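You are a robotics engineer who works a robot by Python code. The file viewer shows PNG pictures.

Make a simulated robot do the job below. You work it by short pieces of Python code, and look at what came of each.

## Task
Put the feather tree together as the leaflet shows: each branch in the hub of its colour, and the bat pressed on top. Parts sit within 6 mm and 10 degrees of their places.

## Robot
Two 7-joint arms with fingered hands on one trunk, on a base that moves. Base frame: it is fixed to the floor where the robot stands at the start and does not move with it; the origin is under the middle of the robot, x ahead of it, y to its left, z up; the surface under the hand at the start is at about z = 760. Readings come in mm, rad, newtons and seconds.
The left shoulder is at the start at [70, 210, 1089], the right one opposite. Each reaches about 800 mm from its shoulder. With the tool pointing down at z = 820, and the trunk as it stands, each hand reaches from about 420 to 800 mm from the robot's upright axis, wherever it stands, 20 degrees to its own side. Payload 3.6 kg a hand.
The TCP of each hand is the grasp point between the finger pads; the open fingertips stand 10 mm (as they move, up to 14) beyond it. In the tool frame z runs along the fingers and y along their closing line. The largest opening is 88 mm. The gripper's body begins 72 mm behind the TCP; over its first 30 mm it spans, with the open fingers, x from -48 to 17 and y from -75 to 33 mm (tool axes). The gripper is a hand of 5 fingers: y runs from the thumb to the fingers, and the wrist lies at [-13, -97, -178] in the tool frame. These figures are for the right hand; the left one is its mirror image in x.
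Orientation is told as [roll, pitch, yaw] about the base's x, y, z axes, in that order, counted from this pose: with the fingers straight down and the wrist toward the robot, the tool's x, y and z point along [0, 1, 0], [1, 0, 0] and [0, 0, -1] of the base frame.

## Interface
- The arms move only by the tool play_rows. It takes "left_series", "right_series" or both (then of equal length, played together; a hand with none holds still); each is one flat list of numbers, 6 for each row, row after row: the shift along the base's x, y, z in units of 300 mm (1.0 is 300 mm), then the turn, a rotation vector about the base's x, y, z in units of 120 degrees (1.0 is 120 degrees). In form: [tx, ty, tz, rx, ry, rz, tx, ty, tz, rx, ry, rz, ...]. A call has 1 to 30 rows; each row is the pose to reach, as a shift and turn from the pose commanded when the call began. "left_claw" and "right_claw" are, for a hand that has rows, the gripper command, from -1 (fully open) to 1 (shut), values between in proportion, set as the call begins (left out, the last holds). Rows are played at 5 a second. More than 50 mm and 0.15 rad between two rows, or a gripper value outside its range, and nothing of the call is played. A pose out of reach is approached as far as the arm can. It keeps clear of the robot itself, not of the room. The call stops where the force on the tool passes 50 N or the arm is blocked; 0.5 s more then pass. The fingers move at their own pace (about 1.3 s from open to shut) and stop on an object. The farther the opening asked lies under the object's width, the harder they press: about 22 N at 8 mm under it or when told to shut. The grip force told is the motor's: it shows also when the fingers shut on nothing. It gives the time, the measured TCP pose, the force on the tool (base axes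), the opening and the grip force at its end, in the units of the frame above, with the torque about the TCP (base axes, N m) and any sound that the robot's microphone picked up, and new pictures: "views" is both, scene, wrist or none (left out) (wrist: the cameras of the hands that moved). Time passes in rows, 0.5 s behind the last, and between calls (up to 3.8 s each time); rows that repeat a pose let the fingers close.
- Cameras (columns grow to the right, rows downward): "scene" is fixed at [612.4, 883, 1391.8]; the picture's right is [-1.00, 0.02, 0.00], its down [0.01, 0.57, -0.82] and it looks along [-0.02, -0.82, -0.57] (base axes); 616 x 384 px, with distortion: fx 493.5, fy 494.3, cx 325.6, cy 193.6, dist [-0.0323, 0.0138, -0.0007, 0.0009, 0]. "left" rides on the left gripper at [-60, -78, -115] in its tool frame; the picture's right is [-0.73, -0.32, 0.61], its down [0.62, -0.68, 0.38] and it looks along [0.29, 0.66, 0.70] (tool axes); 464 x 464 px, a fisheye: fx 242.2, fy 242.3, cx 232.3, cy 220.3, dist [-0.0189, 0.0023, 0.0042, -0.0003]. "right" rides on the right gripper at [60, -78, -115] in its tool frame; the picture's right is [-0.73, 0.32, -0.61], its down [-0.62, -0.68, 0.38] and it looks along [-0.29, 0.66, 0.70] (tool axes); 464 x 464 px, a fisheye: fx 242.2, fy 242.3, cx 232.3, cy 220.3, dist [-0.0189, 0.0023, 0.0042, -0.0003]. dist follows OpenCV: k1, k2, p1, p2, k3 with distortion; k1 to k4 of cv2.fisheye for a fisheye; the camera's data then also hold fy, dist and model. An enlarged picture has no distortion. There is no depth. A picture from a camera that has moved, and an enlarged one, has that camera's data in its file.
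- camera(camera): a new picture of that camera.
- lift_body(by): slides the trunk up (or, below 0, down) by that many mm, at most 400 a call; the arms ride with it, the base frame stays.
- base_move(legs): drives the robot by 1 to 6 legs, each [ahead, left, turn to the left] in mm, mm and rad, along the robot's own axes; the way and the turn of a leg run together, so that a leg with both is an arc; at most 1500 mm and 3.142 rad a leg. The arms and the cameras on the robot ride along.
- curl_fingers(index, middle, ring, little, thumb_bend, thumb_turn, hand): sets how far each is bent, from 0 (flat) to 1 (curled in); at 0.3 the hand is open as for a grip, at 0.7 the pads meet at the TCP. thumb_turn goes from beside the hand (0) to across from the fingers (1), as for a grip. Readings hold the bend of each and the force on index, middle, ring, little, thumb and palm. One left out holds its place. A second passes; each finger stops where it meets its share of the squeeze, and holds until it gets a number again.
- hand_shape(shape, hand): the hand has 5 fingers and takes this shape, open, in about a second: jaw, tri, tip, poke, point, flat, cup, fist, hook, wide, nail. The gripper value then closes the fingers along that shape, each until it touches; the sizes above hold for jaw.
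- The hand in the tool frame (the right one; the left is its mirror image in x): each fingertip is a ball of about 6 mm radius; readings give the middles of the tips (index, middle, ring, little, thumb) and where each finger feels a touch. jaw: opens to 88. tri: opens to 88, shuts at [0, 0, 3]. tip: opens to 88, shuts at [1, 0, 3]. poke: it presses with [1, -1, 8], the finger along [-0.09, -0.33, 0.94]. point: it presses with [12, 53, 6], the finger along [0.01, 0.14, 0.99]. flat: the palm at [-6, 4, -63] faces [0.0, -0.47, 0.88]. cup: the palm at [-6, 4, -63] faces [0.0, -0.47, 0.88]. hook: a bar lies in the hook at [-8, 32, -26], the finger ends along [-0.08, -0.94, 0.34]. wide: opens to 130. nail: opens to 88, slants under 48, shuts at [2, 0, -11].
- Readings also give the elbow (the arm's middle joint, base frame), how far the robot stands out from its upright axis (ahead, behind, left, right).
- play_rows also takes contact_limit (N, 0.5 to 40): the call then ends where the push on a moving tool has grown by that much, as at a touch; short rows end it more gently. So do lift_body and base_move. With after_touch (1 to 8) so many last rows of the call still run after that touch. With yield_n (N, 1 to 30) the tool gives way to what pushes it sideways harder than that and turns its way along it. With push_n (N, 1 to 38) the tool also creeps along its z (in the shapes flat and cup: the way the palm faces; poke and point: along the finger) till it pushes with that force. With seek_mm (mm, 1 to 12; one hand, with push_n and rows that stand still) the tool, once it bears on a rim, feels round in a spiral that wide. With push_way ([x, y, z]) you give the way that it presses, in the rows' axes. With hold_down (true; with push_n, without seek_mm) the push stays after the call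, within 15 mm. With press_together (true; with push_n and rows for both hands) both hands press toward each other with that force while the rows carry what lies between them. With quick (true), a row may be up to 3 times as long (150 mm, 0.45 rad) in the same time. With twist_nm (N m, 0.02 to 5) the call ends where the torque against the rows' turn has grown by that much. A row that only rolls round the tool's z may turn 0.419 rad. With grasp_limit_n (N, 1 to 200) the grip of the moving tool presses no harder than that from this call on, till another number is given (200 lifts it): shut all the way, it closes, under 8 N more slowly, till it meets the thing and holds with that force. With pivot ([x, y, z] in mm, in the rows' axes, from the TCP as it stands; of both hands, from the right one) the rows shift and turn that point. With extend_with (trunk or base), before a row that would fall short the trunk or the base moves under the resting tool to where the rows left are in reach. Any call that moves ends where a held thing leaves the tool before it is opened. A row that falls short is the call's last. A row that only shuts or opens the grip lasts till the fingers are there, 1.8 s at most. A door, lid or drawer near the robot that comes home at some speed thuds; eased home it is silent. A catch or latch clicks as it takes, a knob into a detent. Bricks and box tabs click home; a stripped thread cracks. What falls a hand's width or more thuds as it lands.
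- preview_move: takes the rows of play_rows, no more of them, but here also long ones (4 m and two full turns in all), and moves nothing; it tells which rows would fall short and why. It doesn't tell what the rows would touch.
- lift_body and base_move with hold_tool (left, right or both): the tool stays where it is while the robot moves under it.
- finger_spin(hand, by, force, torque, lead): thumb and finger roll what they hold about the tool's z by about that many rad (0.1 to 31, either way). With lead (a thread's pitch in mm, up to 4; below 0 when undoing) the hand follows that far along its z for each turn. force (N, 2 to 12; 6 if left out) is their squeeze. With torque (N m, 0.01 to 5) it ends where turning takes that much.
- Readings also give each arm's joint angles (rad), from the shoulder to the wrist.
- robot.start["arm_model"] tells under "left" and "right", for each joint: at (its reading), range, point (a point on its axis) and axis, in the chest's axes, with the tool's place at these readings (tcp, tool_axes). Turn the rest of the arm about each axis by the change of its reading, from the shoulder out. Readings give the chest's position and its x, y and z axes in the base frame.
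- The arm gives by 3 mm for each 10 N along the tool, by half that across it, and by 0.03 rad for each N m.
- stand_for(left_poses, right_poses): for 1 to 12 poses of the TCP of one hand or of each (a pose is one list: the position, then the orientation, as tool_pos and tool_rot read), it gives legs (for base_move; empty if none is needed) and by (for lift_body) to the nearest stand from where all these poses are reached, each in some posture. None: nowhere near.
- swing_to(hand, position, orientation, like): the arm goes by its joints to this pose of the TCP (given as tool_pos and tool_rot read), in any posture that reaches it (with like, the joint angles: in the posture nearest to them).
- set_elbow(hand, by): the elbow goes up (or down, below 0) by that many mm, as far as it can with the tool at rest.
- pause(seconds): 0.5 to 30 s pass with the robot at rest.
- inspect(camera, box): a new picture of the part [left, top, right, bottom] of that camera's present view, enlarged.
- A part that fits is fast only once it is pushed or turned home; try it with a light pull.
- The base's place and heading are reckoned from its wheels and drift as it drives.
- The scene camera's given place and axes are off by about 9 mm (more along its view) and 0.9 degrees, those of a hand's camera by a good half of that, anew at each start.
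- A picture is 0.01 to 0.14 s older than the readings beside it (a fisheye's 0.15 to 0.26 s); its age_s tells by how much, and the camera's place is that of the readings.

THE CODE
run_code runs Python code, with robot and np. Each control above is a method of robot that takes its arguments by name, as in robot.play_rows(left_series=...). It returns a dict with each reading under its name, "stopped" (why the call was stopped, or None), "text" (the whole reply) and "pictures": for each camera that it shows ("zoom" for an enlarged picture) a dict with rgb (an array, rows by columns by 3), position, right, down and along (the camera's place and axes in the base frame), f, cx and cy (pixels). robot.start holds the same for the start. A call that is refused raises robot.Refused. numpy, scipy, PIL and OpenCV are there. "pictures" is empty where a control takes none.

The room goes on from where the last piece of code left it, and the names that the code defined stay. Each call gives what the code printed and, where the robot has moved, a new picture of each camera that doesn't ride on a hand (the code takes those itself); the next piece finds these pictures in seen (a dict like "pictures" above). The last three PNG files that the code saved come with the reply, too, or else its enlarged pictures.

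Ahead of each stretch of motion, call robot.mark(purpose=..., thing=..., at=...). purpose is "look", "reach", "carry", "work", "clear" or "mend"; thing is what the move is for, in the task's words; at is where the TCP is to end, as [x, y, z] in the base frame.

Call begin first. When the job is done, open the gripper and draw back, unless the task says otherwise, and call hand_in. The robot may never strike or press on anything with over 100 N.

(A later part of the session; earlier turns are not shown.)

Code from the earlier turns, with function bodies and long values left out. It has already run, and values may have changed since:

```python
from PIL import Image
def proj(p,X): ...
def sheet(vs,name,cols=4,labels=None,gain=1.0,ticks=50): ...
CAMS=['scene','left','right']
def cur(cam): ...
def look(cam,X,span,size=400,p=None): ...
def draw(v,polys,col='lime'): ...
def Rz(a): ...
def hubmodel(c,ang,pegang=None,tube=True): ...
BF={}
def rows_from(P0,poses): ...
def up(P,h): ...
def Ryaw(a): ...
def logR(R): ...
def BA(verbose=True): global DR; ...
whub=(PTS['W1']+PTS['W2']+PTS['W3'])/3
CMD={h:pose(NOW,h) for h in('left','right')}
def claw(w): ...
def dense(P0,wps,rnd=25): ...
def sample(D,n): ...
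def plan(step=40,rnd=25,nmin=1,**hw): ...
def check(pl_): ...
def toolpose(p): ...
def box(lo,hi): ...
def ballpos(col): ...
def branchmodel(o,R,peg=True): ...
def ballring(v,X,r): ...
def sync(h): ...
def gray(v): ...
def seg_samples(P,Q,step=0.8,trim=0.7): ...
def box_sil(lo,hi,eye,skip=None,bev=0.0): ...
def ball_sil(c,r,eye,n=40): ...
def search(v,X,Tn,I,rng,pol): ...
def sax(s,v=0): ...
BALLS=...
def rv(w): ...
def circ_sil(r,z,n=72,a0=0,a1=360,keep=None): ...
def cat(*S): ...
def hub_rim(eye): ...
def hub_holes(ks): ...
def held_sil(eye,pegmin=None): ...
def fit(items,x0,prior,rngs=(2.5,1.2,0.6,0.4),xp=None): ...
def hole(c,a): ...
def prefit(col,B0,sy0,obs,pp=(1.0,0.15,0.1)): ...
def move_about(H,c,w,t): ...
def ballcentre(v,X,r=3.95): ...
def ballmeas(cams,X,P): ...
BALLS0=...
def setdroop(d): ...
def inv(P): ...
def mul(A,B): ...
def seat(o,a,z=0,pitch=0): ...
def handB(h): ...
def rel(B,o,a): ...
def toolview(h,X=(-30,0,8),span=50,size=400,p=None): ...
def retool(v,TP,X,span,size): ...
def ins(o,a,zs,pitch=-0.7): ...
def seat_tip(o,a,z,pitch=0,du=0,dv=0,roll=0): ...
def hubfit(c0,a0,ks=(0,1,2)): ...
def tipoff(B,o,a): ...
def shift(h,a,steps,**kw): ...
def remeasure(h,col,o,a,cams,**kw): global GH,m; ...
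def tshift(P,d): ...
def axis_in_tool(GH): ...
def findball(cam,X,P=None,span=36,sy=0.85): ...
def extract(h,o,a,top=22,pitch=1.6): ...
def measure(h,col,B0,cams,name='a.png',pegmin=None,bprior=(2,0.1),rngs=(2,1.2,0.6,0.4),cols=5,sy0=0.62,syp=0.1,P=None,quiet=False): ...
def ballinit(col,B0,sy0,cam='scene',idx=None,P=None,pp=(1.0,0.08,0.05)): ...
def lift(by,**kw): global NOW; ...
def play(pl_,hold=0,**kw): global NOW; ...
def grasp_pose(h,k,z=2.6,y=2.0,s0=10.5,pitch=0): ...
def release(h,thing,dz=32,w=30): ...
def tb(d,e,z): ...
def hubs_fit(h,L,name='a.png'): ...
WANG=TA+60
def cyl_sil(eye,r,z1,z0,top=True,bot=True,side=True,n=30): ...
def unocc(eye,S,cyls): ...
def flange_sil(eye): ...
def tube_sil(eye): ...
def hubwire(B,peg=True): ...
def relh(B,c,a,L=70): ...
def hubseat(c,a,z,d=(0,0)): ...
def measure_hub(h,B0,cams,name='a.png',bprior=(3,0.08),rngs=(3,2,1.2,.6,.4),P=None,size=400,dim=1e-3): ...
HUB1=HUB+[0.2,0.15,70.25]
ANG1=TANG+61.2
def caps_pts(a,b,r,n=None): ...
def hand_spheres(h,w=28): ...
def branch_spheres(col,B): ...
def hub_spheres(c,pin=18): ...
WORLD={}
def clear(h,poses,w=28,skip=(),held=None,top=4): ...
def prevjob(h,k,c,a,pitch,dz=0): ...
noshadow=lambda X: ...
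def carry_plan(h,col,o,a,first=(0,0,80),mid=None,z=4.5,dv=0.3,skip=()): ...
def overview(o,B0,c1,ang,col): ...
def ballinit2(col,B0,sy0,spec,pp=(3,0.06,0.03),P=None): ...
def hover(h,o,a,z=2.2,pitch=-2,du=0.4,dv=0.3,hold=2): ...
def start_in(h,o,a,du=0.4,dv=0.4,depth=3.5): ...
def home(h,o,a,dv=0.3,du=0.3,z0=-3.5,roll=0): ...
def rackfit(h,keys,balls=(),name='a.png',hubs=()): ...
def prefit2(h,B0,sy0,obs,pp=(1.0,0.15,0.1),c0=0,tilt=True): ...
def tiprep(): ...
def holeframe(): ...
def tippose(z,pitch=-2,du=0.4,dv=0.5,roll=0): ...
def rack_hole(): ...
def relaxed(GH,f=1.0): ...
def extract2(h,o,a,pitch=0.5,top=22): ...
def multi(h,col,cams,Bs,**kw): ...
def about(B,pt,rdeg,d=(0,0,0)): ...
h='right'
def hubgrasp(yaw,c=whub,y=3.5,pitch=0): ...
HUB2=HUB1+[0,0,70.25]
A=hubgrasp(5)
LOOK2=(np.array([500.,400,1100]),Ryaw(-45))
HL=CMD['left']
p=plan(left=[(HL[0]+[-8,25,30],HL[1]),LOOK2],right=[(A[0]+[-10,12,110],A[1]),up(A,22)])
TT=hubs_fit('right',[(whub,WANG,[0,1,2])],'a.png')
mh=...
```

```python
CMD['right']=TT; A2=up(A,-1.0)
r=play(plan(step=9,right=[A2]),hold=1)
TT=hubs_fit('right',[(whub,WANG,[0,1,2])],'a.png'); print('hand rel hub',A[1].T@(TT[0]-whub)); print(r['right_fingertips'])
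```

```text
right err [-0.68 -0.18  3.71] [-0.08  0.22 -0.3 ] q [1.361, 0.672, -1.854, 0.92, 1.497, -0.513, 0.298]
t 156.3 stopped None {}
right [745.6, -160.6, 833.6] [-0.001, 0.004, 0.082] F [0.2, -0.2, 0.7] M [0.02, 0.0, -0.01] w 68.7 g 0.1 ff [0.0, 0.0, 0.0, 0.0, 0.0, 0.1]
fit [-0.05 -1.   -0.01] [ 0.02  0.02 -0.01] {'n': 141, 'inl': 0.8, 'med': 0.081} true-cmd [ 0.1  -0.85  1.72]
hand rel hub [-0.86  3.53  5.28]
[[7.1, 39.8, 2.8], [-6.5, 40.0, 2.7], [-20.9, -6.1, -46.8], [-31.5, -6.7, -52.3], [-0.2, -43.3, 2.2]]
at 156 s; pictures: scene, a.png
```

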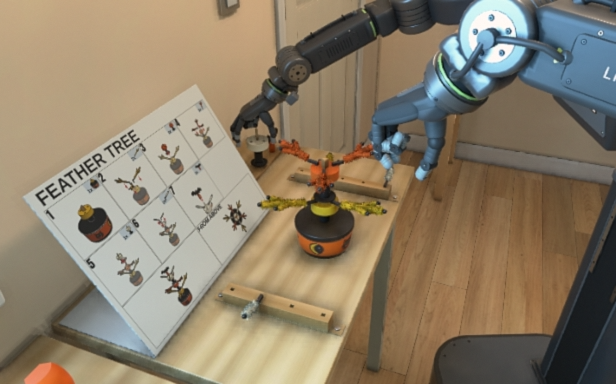

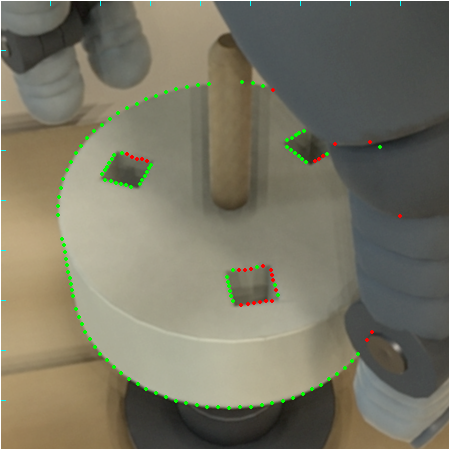

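```python
CMD[h]=TT
r=play({h:[tshift(TT,(0.8,0,0.6))]},hold=6,right_claw=1,grasp_limit_n=16); print(r['right_fingertips'],r['right_touch'])
camsW=dict(right=dict(holes=[0,1],flange=False),scene=dict(holes=[0],flange=True))
mh=measure_hub('right',(whub,Rz(WANG)),camsW,name='a.png',bprior=(2,.05)); relh(mh['B'],whub,WANG); print('hand rel hub', A[1].T@(mh['right'][0]-mh['B'][0]))
```

```text
right err [-1.71  0.08  1.6 ] [ 0.04  0.07 -0.25] q [1.36, 0.672, -1.855, 0.923, 1.491, -0.511, 0.307]
t 158.3 stopped None {}
right [744.6, -160.4, 832.6] [-0.002, 0.004, 0.082] F [-1.3, 0.0, 0.3] M [-0.02, 0.03, -0.05] w 42.5 g 15.8 ff [7.5, 7.8, 0.0, 0.1, 15.8, 0.1]
[[8.3, 28.2, 3.1], [-6.1, 28.3, 2.5], [-21.9, -5.9, -50.8], [-30.4, -6.7, -56.7], [-0.3, -28.8, 2.8]] [[6.9, 25.4, 3.3], [-7.4, 24.5, 2.7], None, None, [0.6, -26.2, 2.4]]
right cam err [-0.83 -3.32  1.46] [ 0.02 -0.01  0.  ]
scene cam err [ 0.19  0.5  -0.01] [-0.  0.  0.]
{'n': 358, 'inl': 0.82, 'med': 0.082} change [1.5  2.15 1.95] [-0.22  3.54  0.7 ] dims [ 0. -0.  0. -0.]
  hub: top [3.35 2.28 1.89] bottom [-0.96  1.98  2.03] rot [-0.22  3.54  0.7 ]
hand rel hub [-0.09 -0.56  8.06]
at 158 s; pictures: scene, a.png
```

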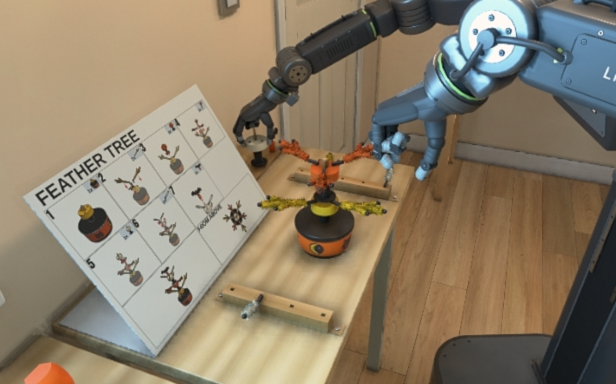

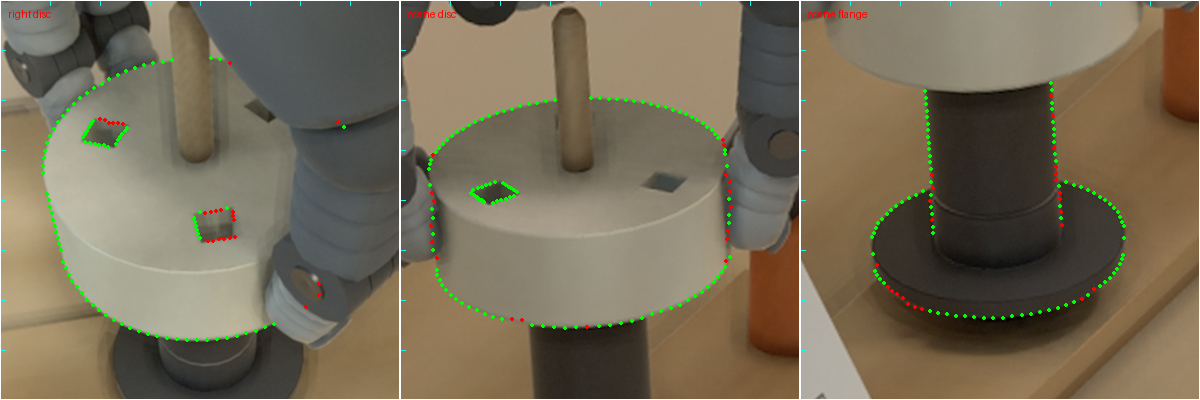

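```python
CMD[h]=mh['right']; GH=mul(inv(mh['B']),mh['right'])
bot=mh['B'][0]+mh['B'][1]@[0,0,-70]+[0.25,0.2,0]; Bup=(bot+[0,0,70],Rz(WANG+0.7))
robot.mark(purpose='carry',thing='white hub',at=[float(x) for x in mul((HUB2,Rz(ANG1-61)),GH)[0]])
H=CMD[h]; U=mul(Bup,GH)
rows=[((H[0]+U[0])/2,rv(logR(U[1]@H[1].T)/2)@H[1]),up(U,0.7),up(U,5),up(U,11),up(U,18),up(U,27)]
r=play({h:rows},contact_limit=8); del WORLD['whub']
mh=measure_hub('right',up(Bup,27),dict(right=dict(holes=[0,1],flange=False),scene=dict(holes=[0],flange=True)),name='a.png',bprior=(2,.05)); relh(mh['B'],Bup[0],WANG)
G2=mul(inv(mh['B']),mh['right']); print('slip',G2[0]-GH[0],np.degrees(logR(G2[1]@GH[1].T)))
```

```text
right err [-0.63 -1.05  2.17] [ 0.34 -0.25 -0.01] q [1.419, 0.757, -1.878, 1.089, 1.319, -0.485, 0.494]
t 160.3 stopped None {}
right [741.4, -159.7, 860.0] [0.0, -0.063, 0.083] F [-0.7, -0.9, 0.5] M [0.0, 0.0, -0.01] w 42.5 g 15.8 ff [7.6, 8.0, 0.1, 0.0, 15.5, 0.0]
right cam err [-1.38 -1.98  1.36] [ 0.01 -0.01 -0.  ]
scene cam err [ 0.24  0.19 -0.07] [-0.  0.  0.]
{'n': 357, 'inl': 0.78, 'med': 0.072} change [ 1.33 -0.39 -0.71] [-0.08 -0.54  0.3 ] dims [ 0.  0. -0. -0.]
  hub: top [ 1.05 -0.35 26.29] bottom [ 1.71 -0.45 26.29] rot [-0.09 -0.54  1.  ]
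slip [-0.05  0.03  0.05] [ 0.35  0.1  -0.03]
at 160 s; pictures: scene, a.png
```

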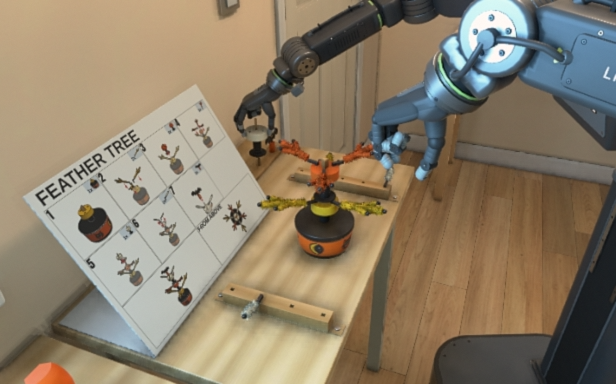

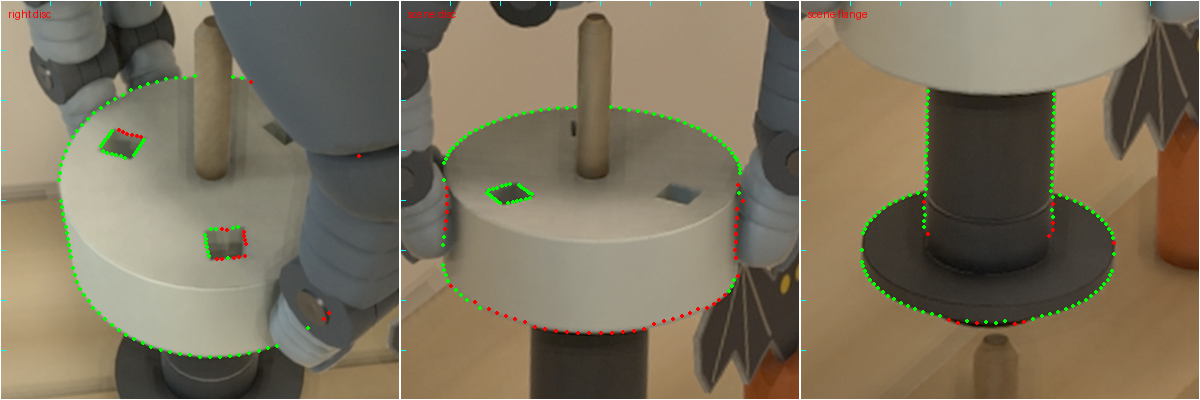

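```python
CMD[h]=mh['right']; GH=G2
def tri_sil(eye,Rc=8.0,H=15.0):
    V=[Rz(120*k)@[Rc,0,0] for k in range(3)]; S=[]
    ang=[np.cross((V[k]-eye)[:2],(-eye)[:2]) for k in range(3)]
    for k in(int(np.argmin(ang)),int(np.argmax(ang))):
        x,t=seg_samples(V[k]+[0,0,2],V[k]+[0,0,H],1,0.5); S.append((x,t,x*[0,0,1]))
    return cat(*S)
vs=[]
for c in('scene','left'):
    v=look(c,HUB1+[0,0,4],64,700); vs.append(draw(v,hubmodel(HUB1,ANG1-0.8,ANG1-0.8,tube=False)))
sheet(vs,'a.png',cols=2,gain=1.3)
AW=ANG1-0.8-60
Ht=mul(hubseat(HUB1,AW,25),GH); H=CMD[h]
p=plan(step=42,right=[(H[0]+[-8,8,150],H[1]),(Ht[0]+[25,-45,35],Ht[1]),Ht]); check({h:p[h]+[up(Ht,-12),up(Ht,-28)]})
print(clear(h,p[h],w=52,held=lambda B:hub_spheres(B[0],30),top=6))
```

```text
{'right': 18} ['every row is in reach']
[(('held', 'hub1'), 5, 15), (('held', 'bat'), 17, 0), (('held', 'O1'), 21, 15), (('held', 'O0'), 21, 15), (('held', 'O2'), 21, 15), (('thumb', 'bat'), 51, 0)]
at 160 s; pictures: scene, a.png
```

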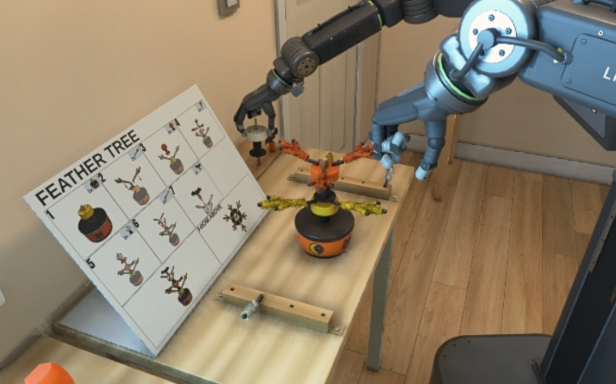

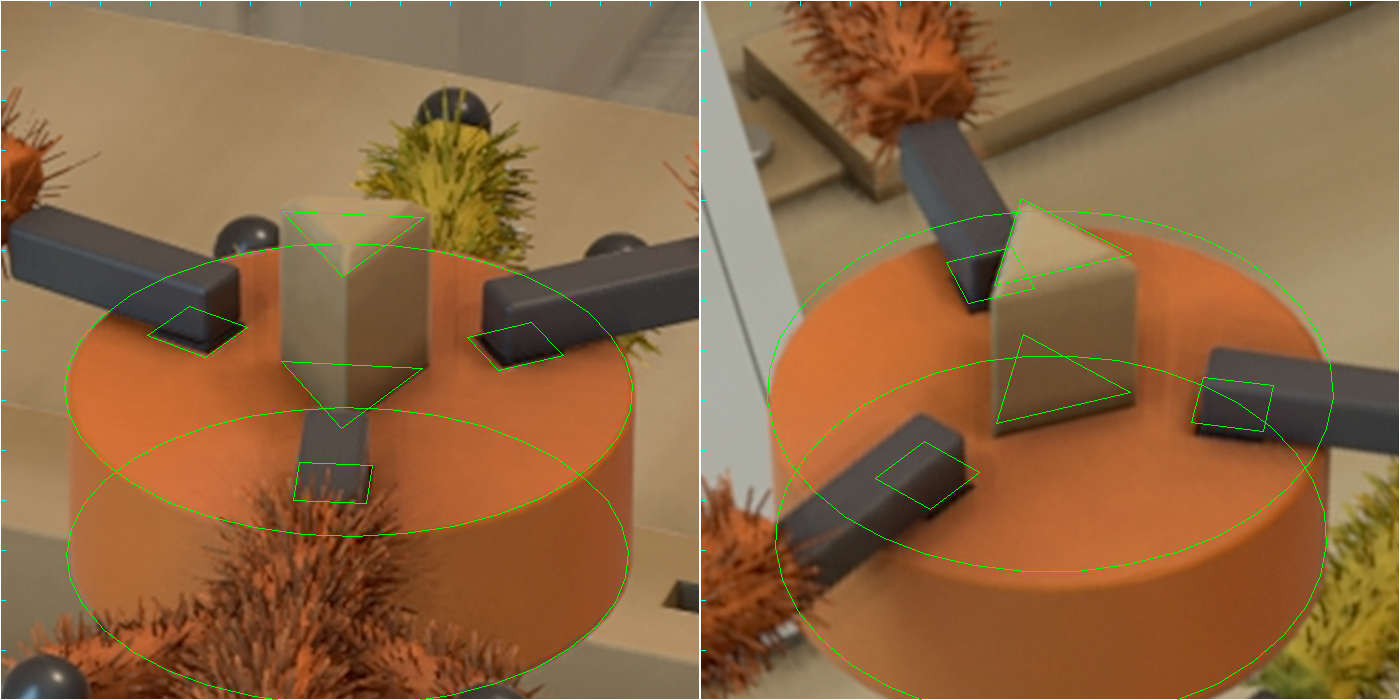

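```python
r=play(p,hold=3)
hy1=[(HUB1,ANG1-0.6,[])]
camsH=dict(right=dict(holes=[0,1],hubs=hy1),left=dict(holes=[],hubs=hy1),scene=dict(holes=[0,1],hubs=hy1))
B0=handB(h)
vs=[draw(look(c,HUB1+[0,0,45],150,600),hubwire(B0,peg=False)+hubmodel(HUB1,ANG1,ANG1,tube=False)) for c in CAMS]; sheet(vs,'b.png',cols=3,gain=1.4)
```

```text
right err [-3.6  -1.43  6.11] [ 0.16  0.1  -0.32] q [2.073, 0.307, -2.107, 1.925, 1.183, -1.216, 1.902]
t 164.9 stopped None {}
right [584.1, 131.0, 1027.7] [0.001, -0.051, -0.191] F [-0.4, -1.2, -0.2] M [0.02, -0.01, 0.02] w 41.3 g 15.7 ff [7.4, 8.3, 0.0, 0.1, 15.5, 0.1]
at 165 s; pictures: scene, b.png
```

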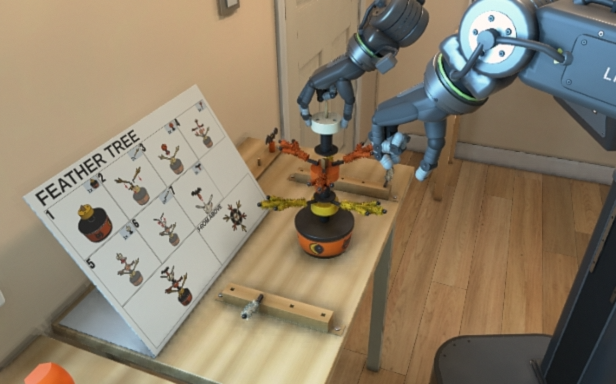

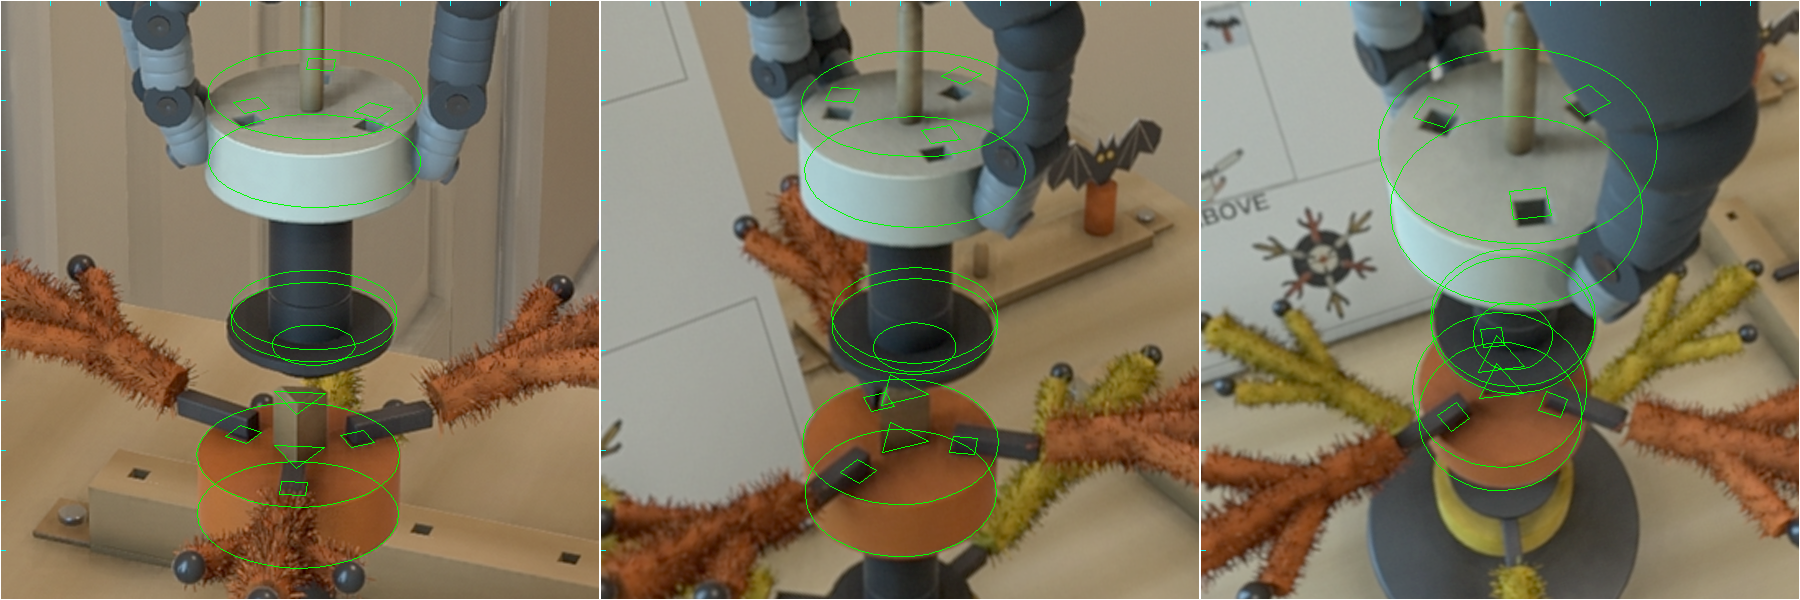

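```python
def hubstep(B0,name='a.png',**kw):
    global mh,GH
    mh=measure_hub('right',B0,camsH,name=name,size=300,**kw); relh(mh['B'],HUB1+[0,0,70],AW)
    G2=mul(inv(mh['B']),mh['right']); print('slip',G2[0]-GH[0],np.degrees(logR(G2[1]@GH[1].T)),'hand-cmd',mh['right'][0]-CMD['right'][0]); GH=G2; CMD['right']=mh['right']
hubstep((B0[0]+[0.8,0.3,-3.6],B0[1]))
```

```text
right cam err [-0.82 -1.55  1.14] [ 0.04 -0.19 -0.  ]
left cam err [-0.29  0.52 -1.55] [-0.15 -0.12 -0.01]
scene cam err [-0.25 -0.42  0.21] [0. 0. 0.]
{'n': 932, 'inl': 0.73, 'med': 0.092} change [ 0.37  0.2  -0.52] [-0.52 -0.18  0.98] dims [-0.  0. -0. -0.]
  hub: top [-2.52 -0.69 26.99] bottom [-2.4  -1.13 26.99] rot [-0.36 -0.09  0.66]
slip [-0.08  0.41  0.16] [ 0.42  0.11 -0.76] hand-cmd [ 0.86  1.04 -3.96]
at 165 s; pictures: a.png
```

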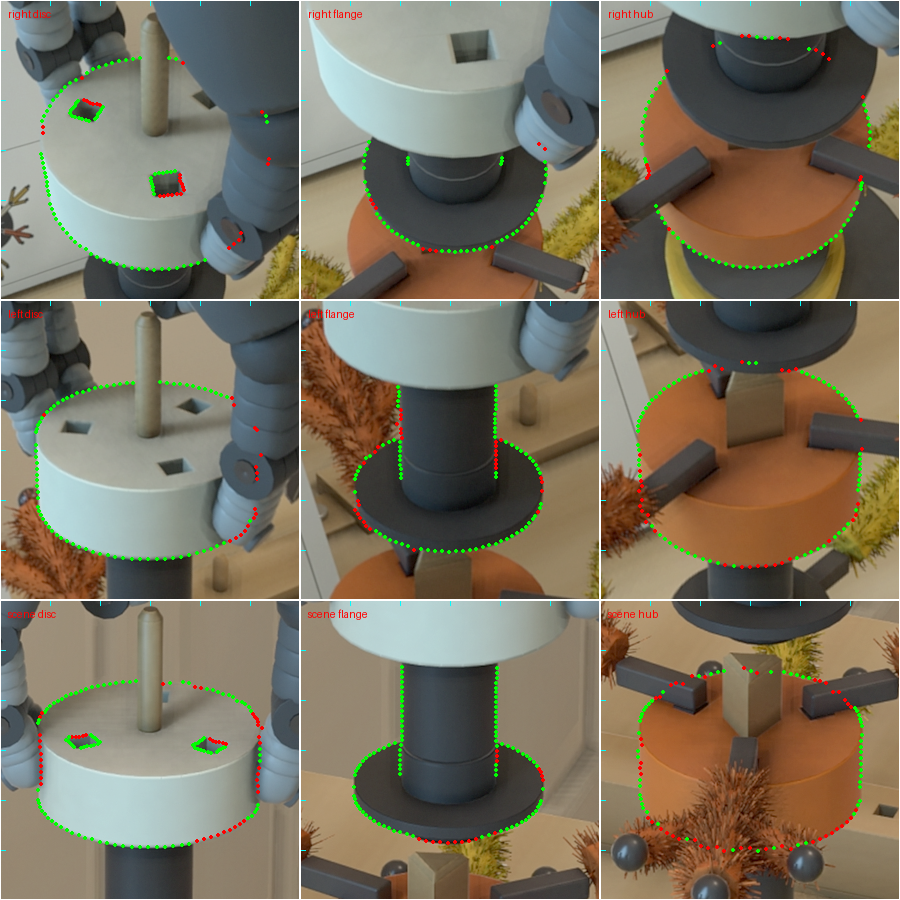

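```python
Ht=mul(hubseat(HUB1,AW+0.2,20.5),GH); H=CMD[h]
r=play({h:[(Ht[0]*0.7+H[0]*0.3+[0,0,1.5],Ht[1]),Ht]},hold=1)
hubstep(handB(h),rngs=(2,1.2,.6,.4))
```

```text
right err [-0.56 -2.08  1.15] [ 0.14 -0.07 -0.21] q [2.054, 0.304, -2.112, 1.913, 1.168, -1.211, 1.916]
t 165.7 stopped None {}
right [586.9, 130.7, 1018.4] [0.006, -0.048, -0.199] F [0.2, -0.1, -0.5] M [0.0, -0.04, -0.02] w 41.5 g 16.4 ff [8.3, 8.0, 0.1, 0.1, 16.2, 0.0]
right cam err [ 0.26 -1.03 -0.3 ] [ 0.03 -0.1  -0.  ]
left cam err [-0.67  0.97  0.66] [ 0.03 -0.02 -0.01]
scene cam err [-0.16  0.08 -0.3 ] [-0.  0.  0.]
{'n': 932, 'inl': 0.69, 'med': 0.114} change [ 0.71 -1.32 -0.49] [ 0.29  0.07 -0.59] dims [-0.  0. -0.  0.]
  hub: top [ 0.75 -1.47 20.01] bottom [ 0.66 -1.12 20.01] rot [ 0.29  0.07 -0.39]
slip [-0.65 -0.08  0.45] [-0.27 -0.04  0.55] hand-cmd [ 0.18 -1.77 -0.04]
at 166 s; pictures: scene, a.png
```

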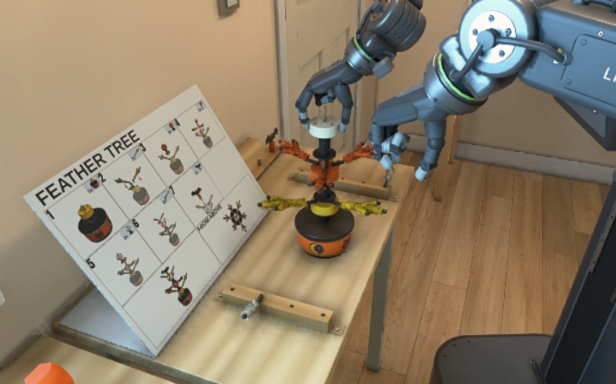

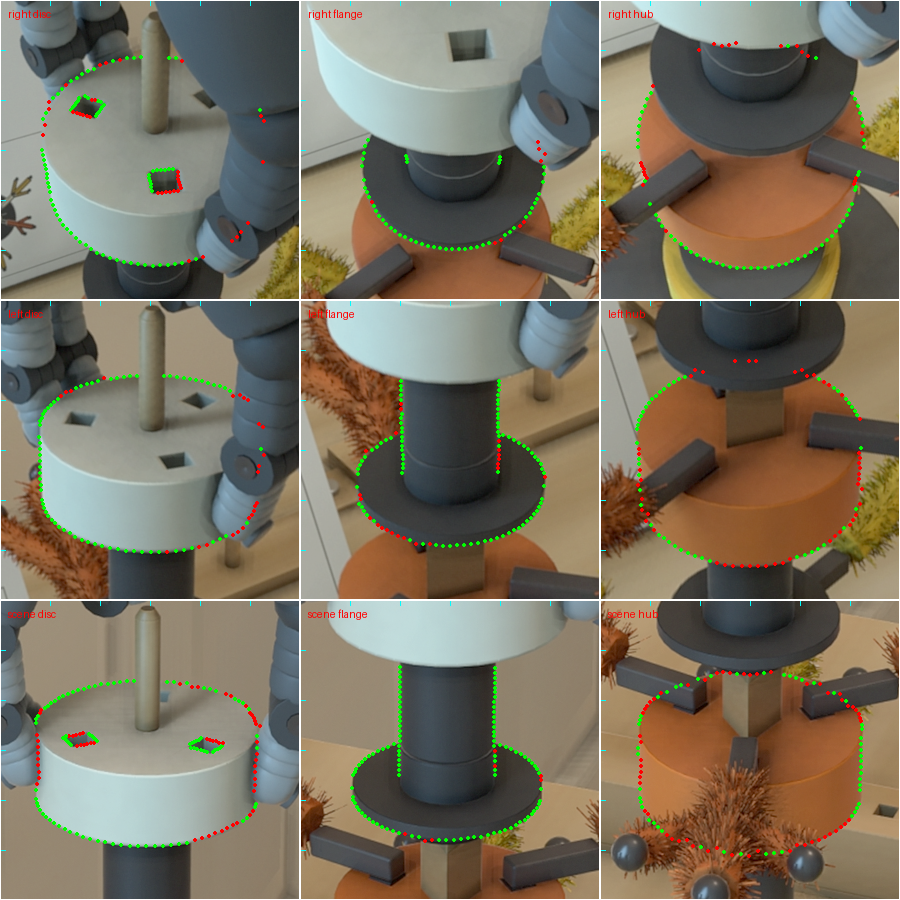

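```python
rows=[mul(hubseat(HUB1,AW+0.2,z,(0,0.2)),GH) for z in(19.5,17.5,15,12)]
r=play({h:rows},contact_limit=3)
hubstep(handB(h),rngs=(2,1.2,.6,.4))
```

```text
right err [ 0.8  -0.13  0.7 ] [ 0.2   0.17 -0.25] q [2.035, 0.295, -2.117, 1.909, 1.148, -1.206, 1.925]
t 167.0 stopped None {}
right [587.7, 132.5, 1009.9] [0.003, -0.047, -0.19] F [0.0, 0.6, 0.3] M [0.01, -0.01, 0.02] w 41.5 g 16.9 ff [8.4, 8.0, 0.0, 0.0, 16.2, 0.1]
right cam err [-0.49 -0.63  0.38] [ 0.02 -0.03  0.  ]
left cam err [-0.79  2.19  1.06] [ 0.04 -0.06 -0.  ]
scene cam err [-0.07  0.45 -0.31] [ 0.  0. -0.]
{'n': 915, 'inl': 0.71, 'med': 0.102} change [ 0.2   0.33 -0.31] [-0.04  0.24 -0.96] dims [ 0. -0.  0.  0.]
  hub: top [ 0.33  0.55 11.69] bottom [ 0.03  0.51 11.69] rot [-0.03  0.24 -0.76]
slip [ 0.38 -0.42 -0.59] [ 0.17 -0.19  0.81] hand-cmd [ 0.8   0.13 -0.89]
at 167 s; pictures: scene, a.png
```

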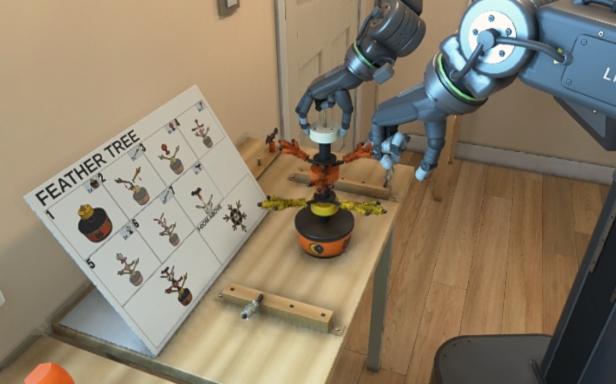

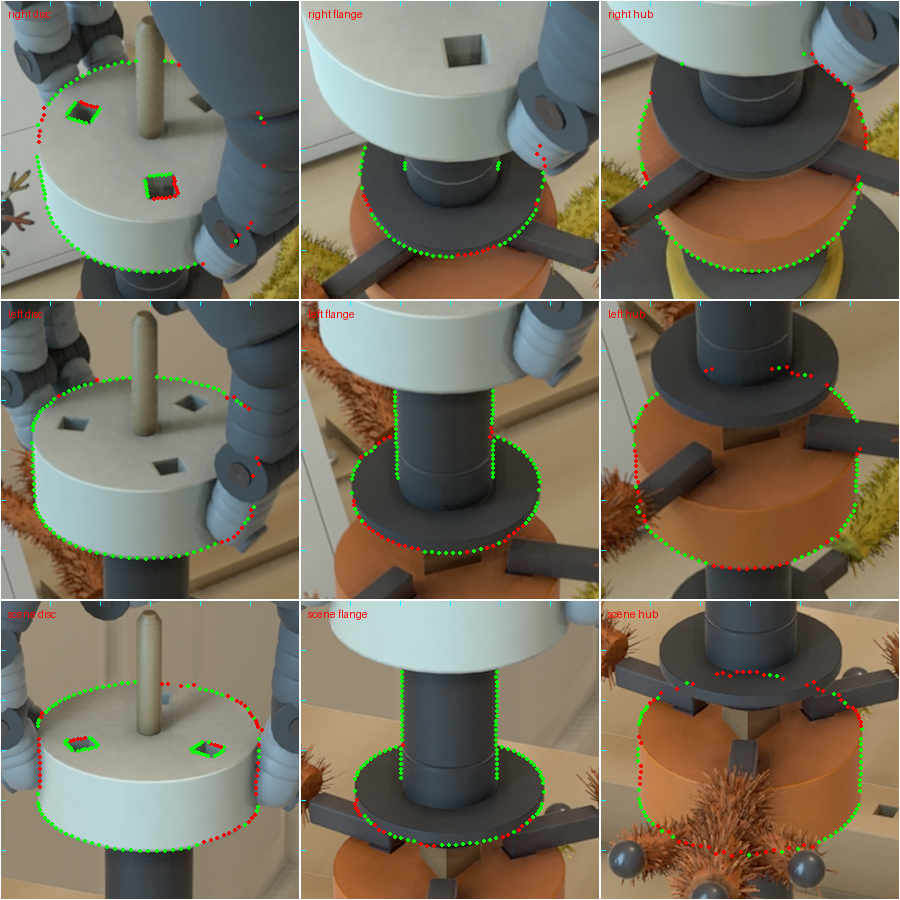

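```python
rows=[mul(hubseat(HUB1,AW-0.3,z,(-0.2,0)),GH) for z in(9,5.5,2.5,0.5,-1.5,-3.0)]
r=play({h:rows},contact_limit=6)
hubstep((HUB1+[0,0,70],Rz(AW)),rngs=(2,1.2,.6,.4))
```

```text
right err [ 0.18 -0.21  4.29] [ 0.12 -0.22 -0.04] q [2.019, 0.284, -2.145, 1.915, 1.107, -1.187, 1.957]
t 168.5 stopped None {}
right [587.4, 132.0, 997.9] [0.007, -0.055, -0.181] F [-1.0, -0.2, 3.6] M [0.0, 0.0, -0.02] w 41.5 g 16.4 ff [8.5, 8.3, 0.0, 0.1, 16.5, 0.0]
right cam err [-1.04 -0.57  0.74] [ 0.13 -0.1  -0.  ]
left cam err [-1.83  1.08 -0.49] [-0.13 -0.1  -0.04]
scene cam err [-0.31  0.47  0.2 ] [0. 0. 0.]
{'n': 898, 'inl': 0.76, 'med': 0.097} change [0.21 0.49 0.16] [-0.23 -0.01 -0.13] dims [ 0. -0.  0.  0.]
  hub: top [0.21 0.61 0.16] bottom [0.22 0.33 0.16] rot [-0.23 -0.01 -0.13]
slip [ 0.09 -0.14 -0.45] [ 0.06 -0.28 -0.05] hand-cmd [0.55 0.48 2.71]
at 168 s; pictures: scene, a.png
```

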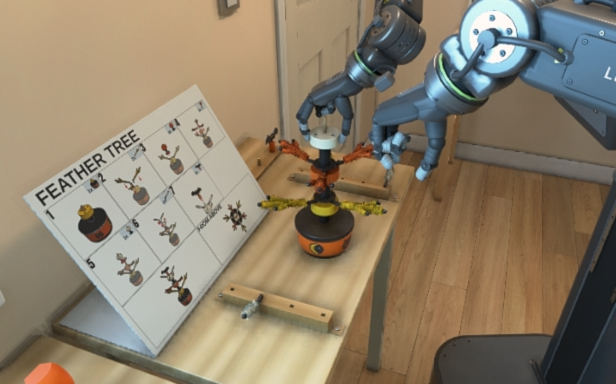

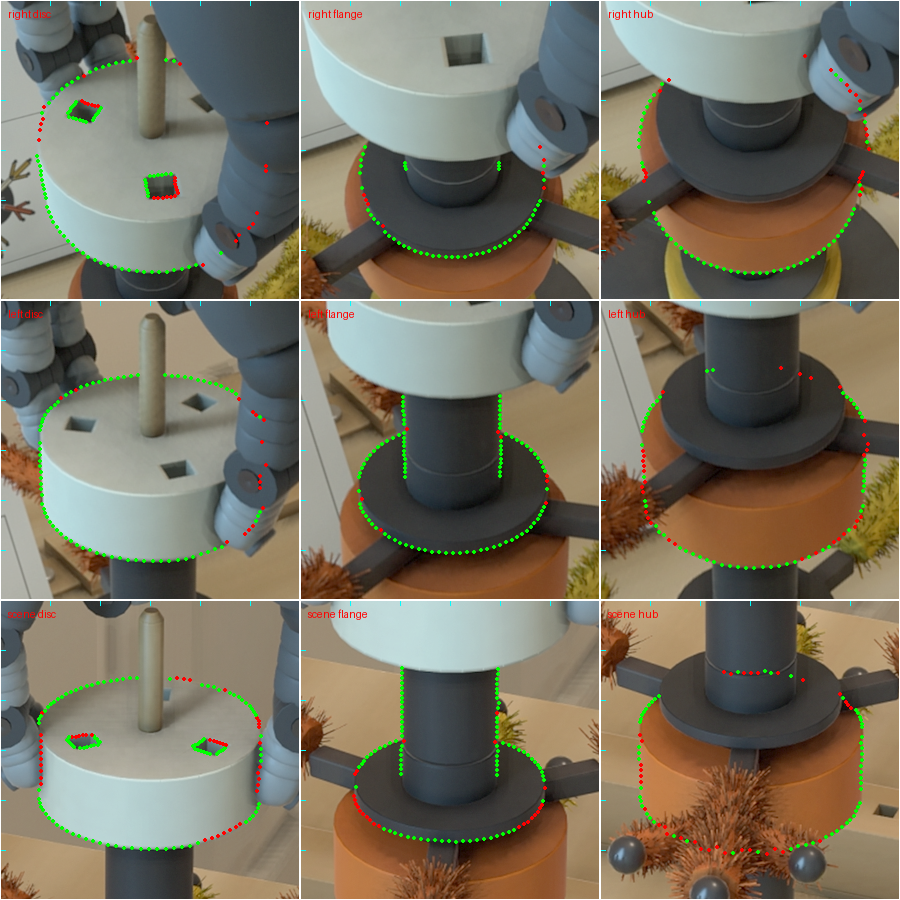

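```python
H=CMD[h]; robot.mark(purpose='clear',thing='white hub',at=[float(x) for x in H[0]+[0,0,56]])
r=play({h:[up(H,0.5),up(H,0.5),up(H,3),up(H,16),up(H,38),up(H,56)]},right_claw=claw(70))
HUB2=HUB1+[0.1,0.3,70.2]; ANG2=AW; WORLD['hub2']=hub_spheres(HUB2,30)
for dz in(0,30,60,100):
    print('dz',dz)
    for hh,kk,aa,pts in[('right','Rw1',ANG2-120,(0,10,-10)),('right','Rw2',ANG2,(0,-15)),('left','Lw',ANG2+120,(0,))]:
        for pt in pts: print('  ',kk,pt,prevjob(hh,kk,HUB2,aa,pt,dz))
```

```text
right err [-0.17 -0.5  -2.11] [ 0.14  0.15 -0.16] q [2.115, 0.316, -2.084, 1.915, 1.23, -1.216, 1.857]
t 171.7 stopped None {}
right [587.6, 132.2, 1050.2] [0.006, -0.053, -0.181] F [0.7, -0.8, 0.1] M [-0.01, 0.02, -0.02] w 69.3 g 0.1 ff [0.1, 0.1, 0.0, 0.1, 0.1, 0.0]
dz 0
   Rw1 0 row 1, 2, 4 (row 1: joint 3, 6 at its end (1 is at the shoulder); short by 12.0 mm and 0.017 rad; another posture of the arm reaches the last pose; with extend_with the r
   Rw1 10 ok
   Rw1 -10 row 1, 2, 3, 4, 5 (row 1: joint 3, 6 at its end (1 is at the shoulder); short by 75.0 mm and 0.087 rad; another posture of the arm reaches the last pose; with extend_with
   Rw2 0 ok
   Rw2 -15 ok
   Lw 0 row 5, 6, 7, 8 (row 5: the arm would meet the other arm; short by 168.0 mm and 0.733 rad; the last pose is in reach with the trunk moved by 200.0 mm; with extend_with the
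dz 30
   Rw1 0 row 1, 2, 4 (row 1: joint 3, 6 at its end (1 is at the shoulder); short by 13.0 mm and 0.017 rad; another posture of the arm reaches the last pose; with extend_with the r
   Rw1 10 ok
   Rw1 -10 row 1, 2, 3, 4, 5 (row 1: joint 3, 6 at its end (1 is at the shoulder); short by 88.0 mm and 0.087 rad; another posture of the arm reaches the last pose; with extend_with
   Rw2 0 ok
   Rw2 -15 ok
   Lw 0 row 5, 6, 7, 8 (row 5: the arm would meet the other arm; short by 163.0 mm and 0.698 rad; the last pose is in reach with the trunk moved by 200.0 mm; with extend_with the
dz 60
   Rw1 0 row 1, 4 (row 1: joint 3, 6 at its end (1 is at the shoulder); short by 13.0 mm and 0.017 rad; another posture of the arm reaches the last pose; with extend_with the robo
   Rw1 10 ok
   Rw1 -10 row 1, 2, 3, 4, 5 (row 1: joint 3, 6 at its end (1 is at the shoulder); short by 100.0 mm and 0.105 rad; another posture of the arm reaches the last pose; with extend_wit
   Rw2 0 ok
   Rw2 -15 ok
   Lw 0 row 5, 6, 7, 8 (row 5: the arm would meet the other arm; short by 158.0 mm and 0.681 rad; the last pose is in reach with the trunk moved by 150.0 mm; with extend_with the
dz 100
   Rw1 0 ok
   Rw1 10 ok
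   Rw1 -10 row 1, 2, 3, 4, 5 (row 1: joint 3, 6 at its end (1 is at the shoulder); short by 117.0 mm and 0.105 rad; another posture of the arm reaches the last pose; with extend_wit
   Rw2 0 ok
   Rw2 -15 ok
   Lw 0 row 5, 6, 7, 8 (row 5: the arm would meet the other arm; short by 155.0 mm and 0.663 rad; the last pose is in reach with the trunk moved by 100.0 mm; with extend_with the
at 172 s; pictures: scene
```

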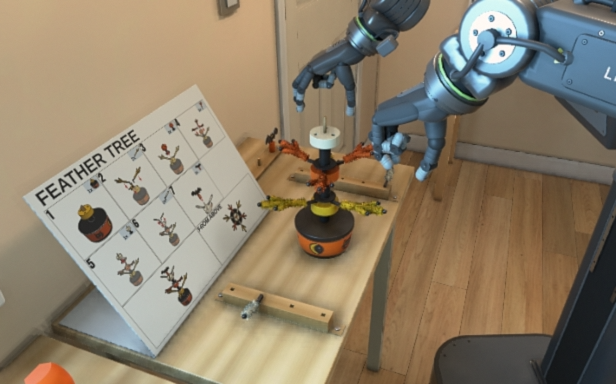

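```python
def prevjob2(h,k,c,a,pitch,dz,other):
    A=grasp_pose(h,k,z=1.9,y=2,s0=10,pitch=pitch); G=mul(inv((BF[k][0],Rz(BF[k][1]))),A); o=hole(c,a); oh='left' if h=='right' else 'right'
    L=[up(A,70),A,up(A,-4),up(A,60),up(A,200),mul(seat_tip(o,a,35,-5),G),mul(seat_tip(o,a,0,-6),G),mul(seat_tip(o,a,-22,-6),G),mul(seat_tip(o,a,-22,2),G)]
    r=robot.preview_move(**{h+'_series':rows_from(CMD[h],[up(P,-dz) for P in L]),oh+'_series':rows_from(CMD[oh],[up(other,-dz)]*len(L))}); tx=r['text'].split('\n')[0]
    return 'ok' if tx.startswith('every') else tx[:200]
RL2=(np.array([650.,-60,1080]),Ryaw(45))
for dz in(0,40,70,100,130):
    print('dz',dz)
    for hh,kk,aa,pts,oth in[('right','Rw1',ANG2-120,(0,4),LOOK2),('right','Rw2',ANG2,(0,),LOOK2),('left','Lw',ANG2+120,(0,),RL2)]:
        for pt in pts: print('  ',kk,pt,prevjob2(hh,kk,HUB2,aa,pt,dz,oth))
for pt in(0,-5,-10,-15):
    A=grasp_pose('right','Rw2',z=1.9,y=2,s0=10,pitch=pt); print(pt,clear('right',[up(A,z) for z in(0,14,25,50,80,120)],w=27,skip=('Rw2',),top=3))
for pt in(0,):
    A=grasp_pose('right','Rw1',z=1.9,y=2,s0=10,pitch=pt); print(pt,clear('right',[up(A,z) for z in(0,14,25,50,80,120)],w=27,skip=('Rw1',),top=3))
    A=grasp_pose('left','Lw',z=1.9,y=2,s0=10,pitch=pt); print(pt,clear('left',[up(A,z) for z in(0,14,25,50,80,120)],w=27,skip=('Lw',),top=3))
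print(BALLS['w'],BALLS0['w'])
```

```text
dz 0
   Rw1 0 right hand would fall short: row 1, 2, 4, 5 (row 1: joint 3, 6 at its end (1 is at the shoulder); short by 12.0 mm and 0.017 rad; another posture of the arm reaches the last pose; with extend_with the
   Rw1 4 ok
   Rw2 0 ok
   Lw 0 left hand would fall short: row 6, 7, 8 (row 6: the arm would meet the robot's body; short by 23.0 mm and 0.122 rad; the last pose is in reach with the trunk moved by 200.0 mm; with extend_with the ro
dz 40
   Rw1 0 right hand would fall short: row 1, 4, 5 (row 1: joint 3, 6 at its end (1 is at the shoulder); short by 13.0 mm and 0.017 rad; another posture of the arm reaches the last pose; with extend_with the ro
   Rw1 4 ok
   Rw2 0 ok
   Lw 0 left hand would fall short: row 6, 7, 8 (row 6: the arm would meet the robot's body; short by 14.0 mm and 0.07 rad; the last pose is in reach with the trunk moved by 150.0 mm; with extend_with the rob
dz 70
   Rw1 0 right hand would fall short: row 5 (row 5: joint 3, 6 at its end (1 is at the shoulder); short by 142.0 mm and 0.017 rad; another posture of the arm reaches the last pose; with extend_with the robot l
   Rw1 4 ok
   Rw2 0 ok
   Lw 0 left hand would fall short: row 6, 7, 8 (row 6: the arm would meet the robot's body; short by 8.0 mm and 0.035 rad; the last pose is in reach with the trunk moved by 150.0 mm; with extend_with the rob
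dz 100
   Rw1 0 right hand would fall short: row 5 (row 5: joint 3, 6 at its end (1 is at the shoulder); short by 94.0 mm and 0.017 rad; another posture of the arm reaches the last pose; with extend_with the robot lo
   Rw1 4 ok
   Rw2 0 ok
   Lw 0 left hand would fall short: row 7 (row 7: the arm would meet the robot's body; short by 33.0 mm and 0.017 rad; the last pose is in reach with the trunk moved by 100.0 mm; with extend_with the robot lo
dz 130
   Rw1 0 right hand would fall short: row 5 (row 5: joint 3, 6 at its end (1 is at the shoulder); short by 70.0 mm and 0.017 rad; another posture of the arm reaches the last pose; with extend_with the robot lo
   Rw1 4 ok
   Rw2 0 ok
   Lw 0 ok
0 [(('cam', 'Y2'), 16, 0), (('cam', 'O1'), 43, 3), (('palm', 'Y2'), 49, 0)]
-5 [(('cam', 'Y2'), 21, 0), (('cam', 'O1'), 41, 3), (('palm', 'Y2'), 51, 0)]
-10 [(('cam', 'Y2'), 29, 0), (('cam', 'O1'), 42, 4), (('palm', 'Y2'), 53, 0)]
-15 [(('cam', 'Y2'), 37, 1), (('cam', 'O1'), 42, 4), (('palm', 'Y2'), 57, 0)]
0 [(('cam', 'O1'), 83, 3), (('fing', 'Y2'), 103, 3), (('palm', 'Y2'), 104, 1)]
0 [(('cam', 'O0'), 14, 3), (('palm', 'O0'), 48, 0), (('cam', 'Y1'), 72, 0)]
[array([57.82,  0.  , 16.18])] [array([58.1,  0. , 15.4])]
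at 172 s; pictures: scene
```

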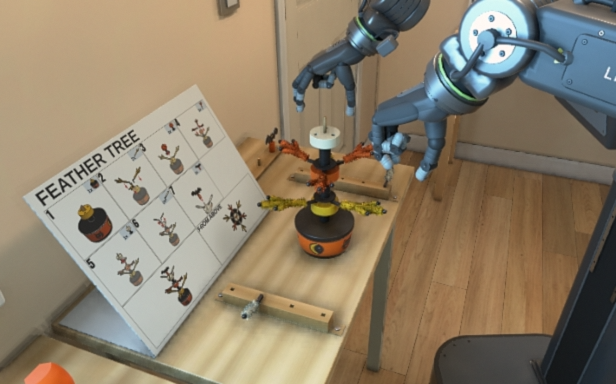

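```python
h='right'; k='Rw2'; col='w'; o,a=BF[k]
A=grasp_pose(h,k,z=1.9,y=2,s0=10,pitch=-5); H=CMD[h]
p=plan(right=[(H[0]+[0,-70,6],H[1]),(A[0]+[4,-14,150],A[1]),(A[0]+[2,-6,50],A[1]),up(A,14)]); check(p); print(clear(h,p[h],w=45,skip=('Rw2',),top=6))
vs=[]
for kk in('Rw1','Rw2'):
    oo,aa=BF[kk]
    for c in('scene','right'):
        try:
            v=look(c,oo+Rz(aa)@[28,0,8],90,400); v=draw(v,branchmodel(oo,Rz(aa))); v['marks']=[(proj(v,oo+Rz(aa)@BALLS0['w'][0])[0],'red')]; vs.append(v)
        except Exception as e: print(kk,c,e)
vs+=[draw(look(c,HUB2,70,400),hubmodel(HUB2,ANG2,tube=False)) for c in CAMS]
sheet(vs,'a.png',cols=4,gain=1.3)
```

```text
{'right': 15} ['every row is in reach']
[(('thumb', 'hub2'), 23, 0), (('cam', 'Y2'), 25, 14), (('fing', 'hub2'), 26, 0), (('cam', 'O1'), 47, 12), (('curl', 'hub2'), 53, 0), (('palm', 'Y2'), 55, 14)]
at 172 s; pictures: scene, a.png
```

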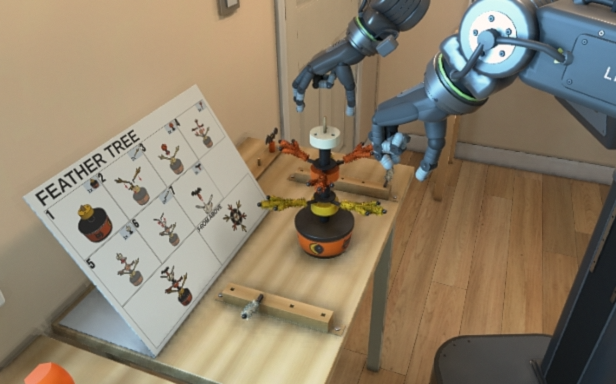

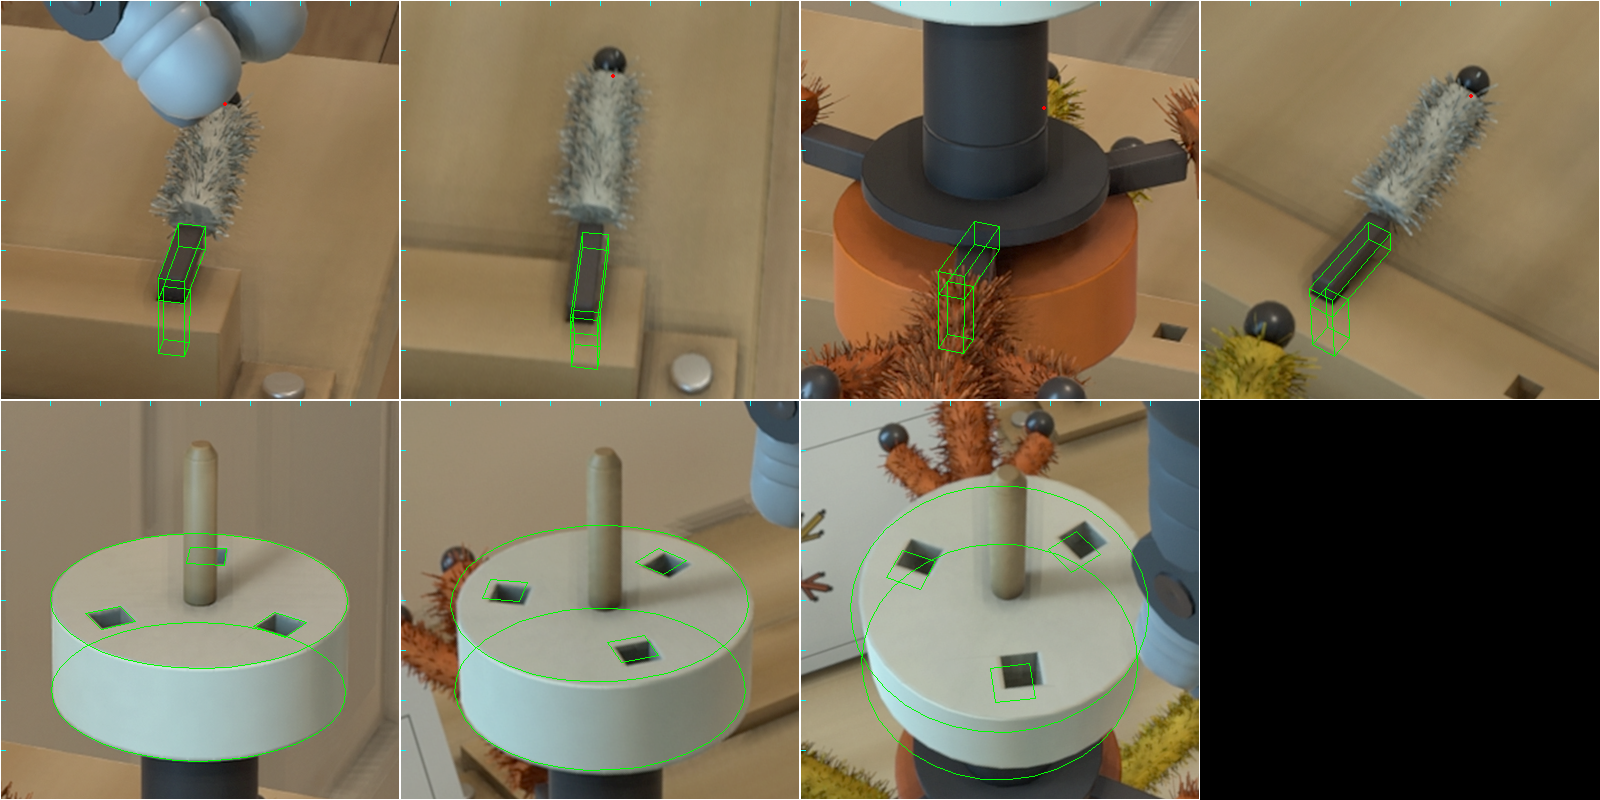

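```python
robot.mark(purpose='reach',thing='white branch',at=[float(x) for x in A[0]])
r=play(p,hold=2,right_claw=claw(27))
TT=rackfit('right',['Rw2','Rw1'],[('Rw1',0)],'b.png',holes=['Ry','Ro1','Ro2']); print('hand vs aim (tool)',A[1].T@(TT[0]-up(A,14)[0]))
sheet([look('scene',[560,-10,900],200,600),look('left',[560,-10,900],200,600)],'a.png',cols=2,gain=1.3)
```

```text
right err [ 0.21  1.47 -3.42] [-0.01  0.01 -0.18] q [1.536, 0.747, -2.278, 1.84, 0.511, -1.232, 1.892]
t 176.2 stopped None {}
right [576.6, -111.1, 805.9] [-0.228, -0.085, -0.353] F [0.5, -0.4, 0.9] M [0.0, 0.02, 0.01] w 25.8 g 0.0 ff [0.1, 0.0, 0.0, 0.1, 0.0, 0.1]
Rw1 0 467 is not a number from 0 to 464
fit [-0.64  0.84 -0.08] [ 0.03 -0.01 -0.05] {'n': 88, 'inl': 0.77, 'med': 0.1} true-cmd [-1.   -0.42 -3.95]
hand vs aim (tool) [ 0.15 -1.13  3.94]
at 176 s; pictures: scene, b.png, a.png
```

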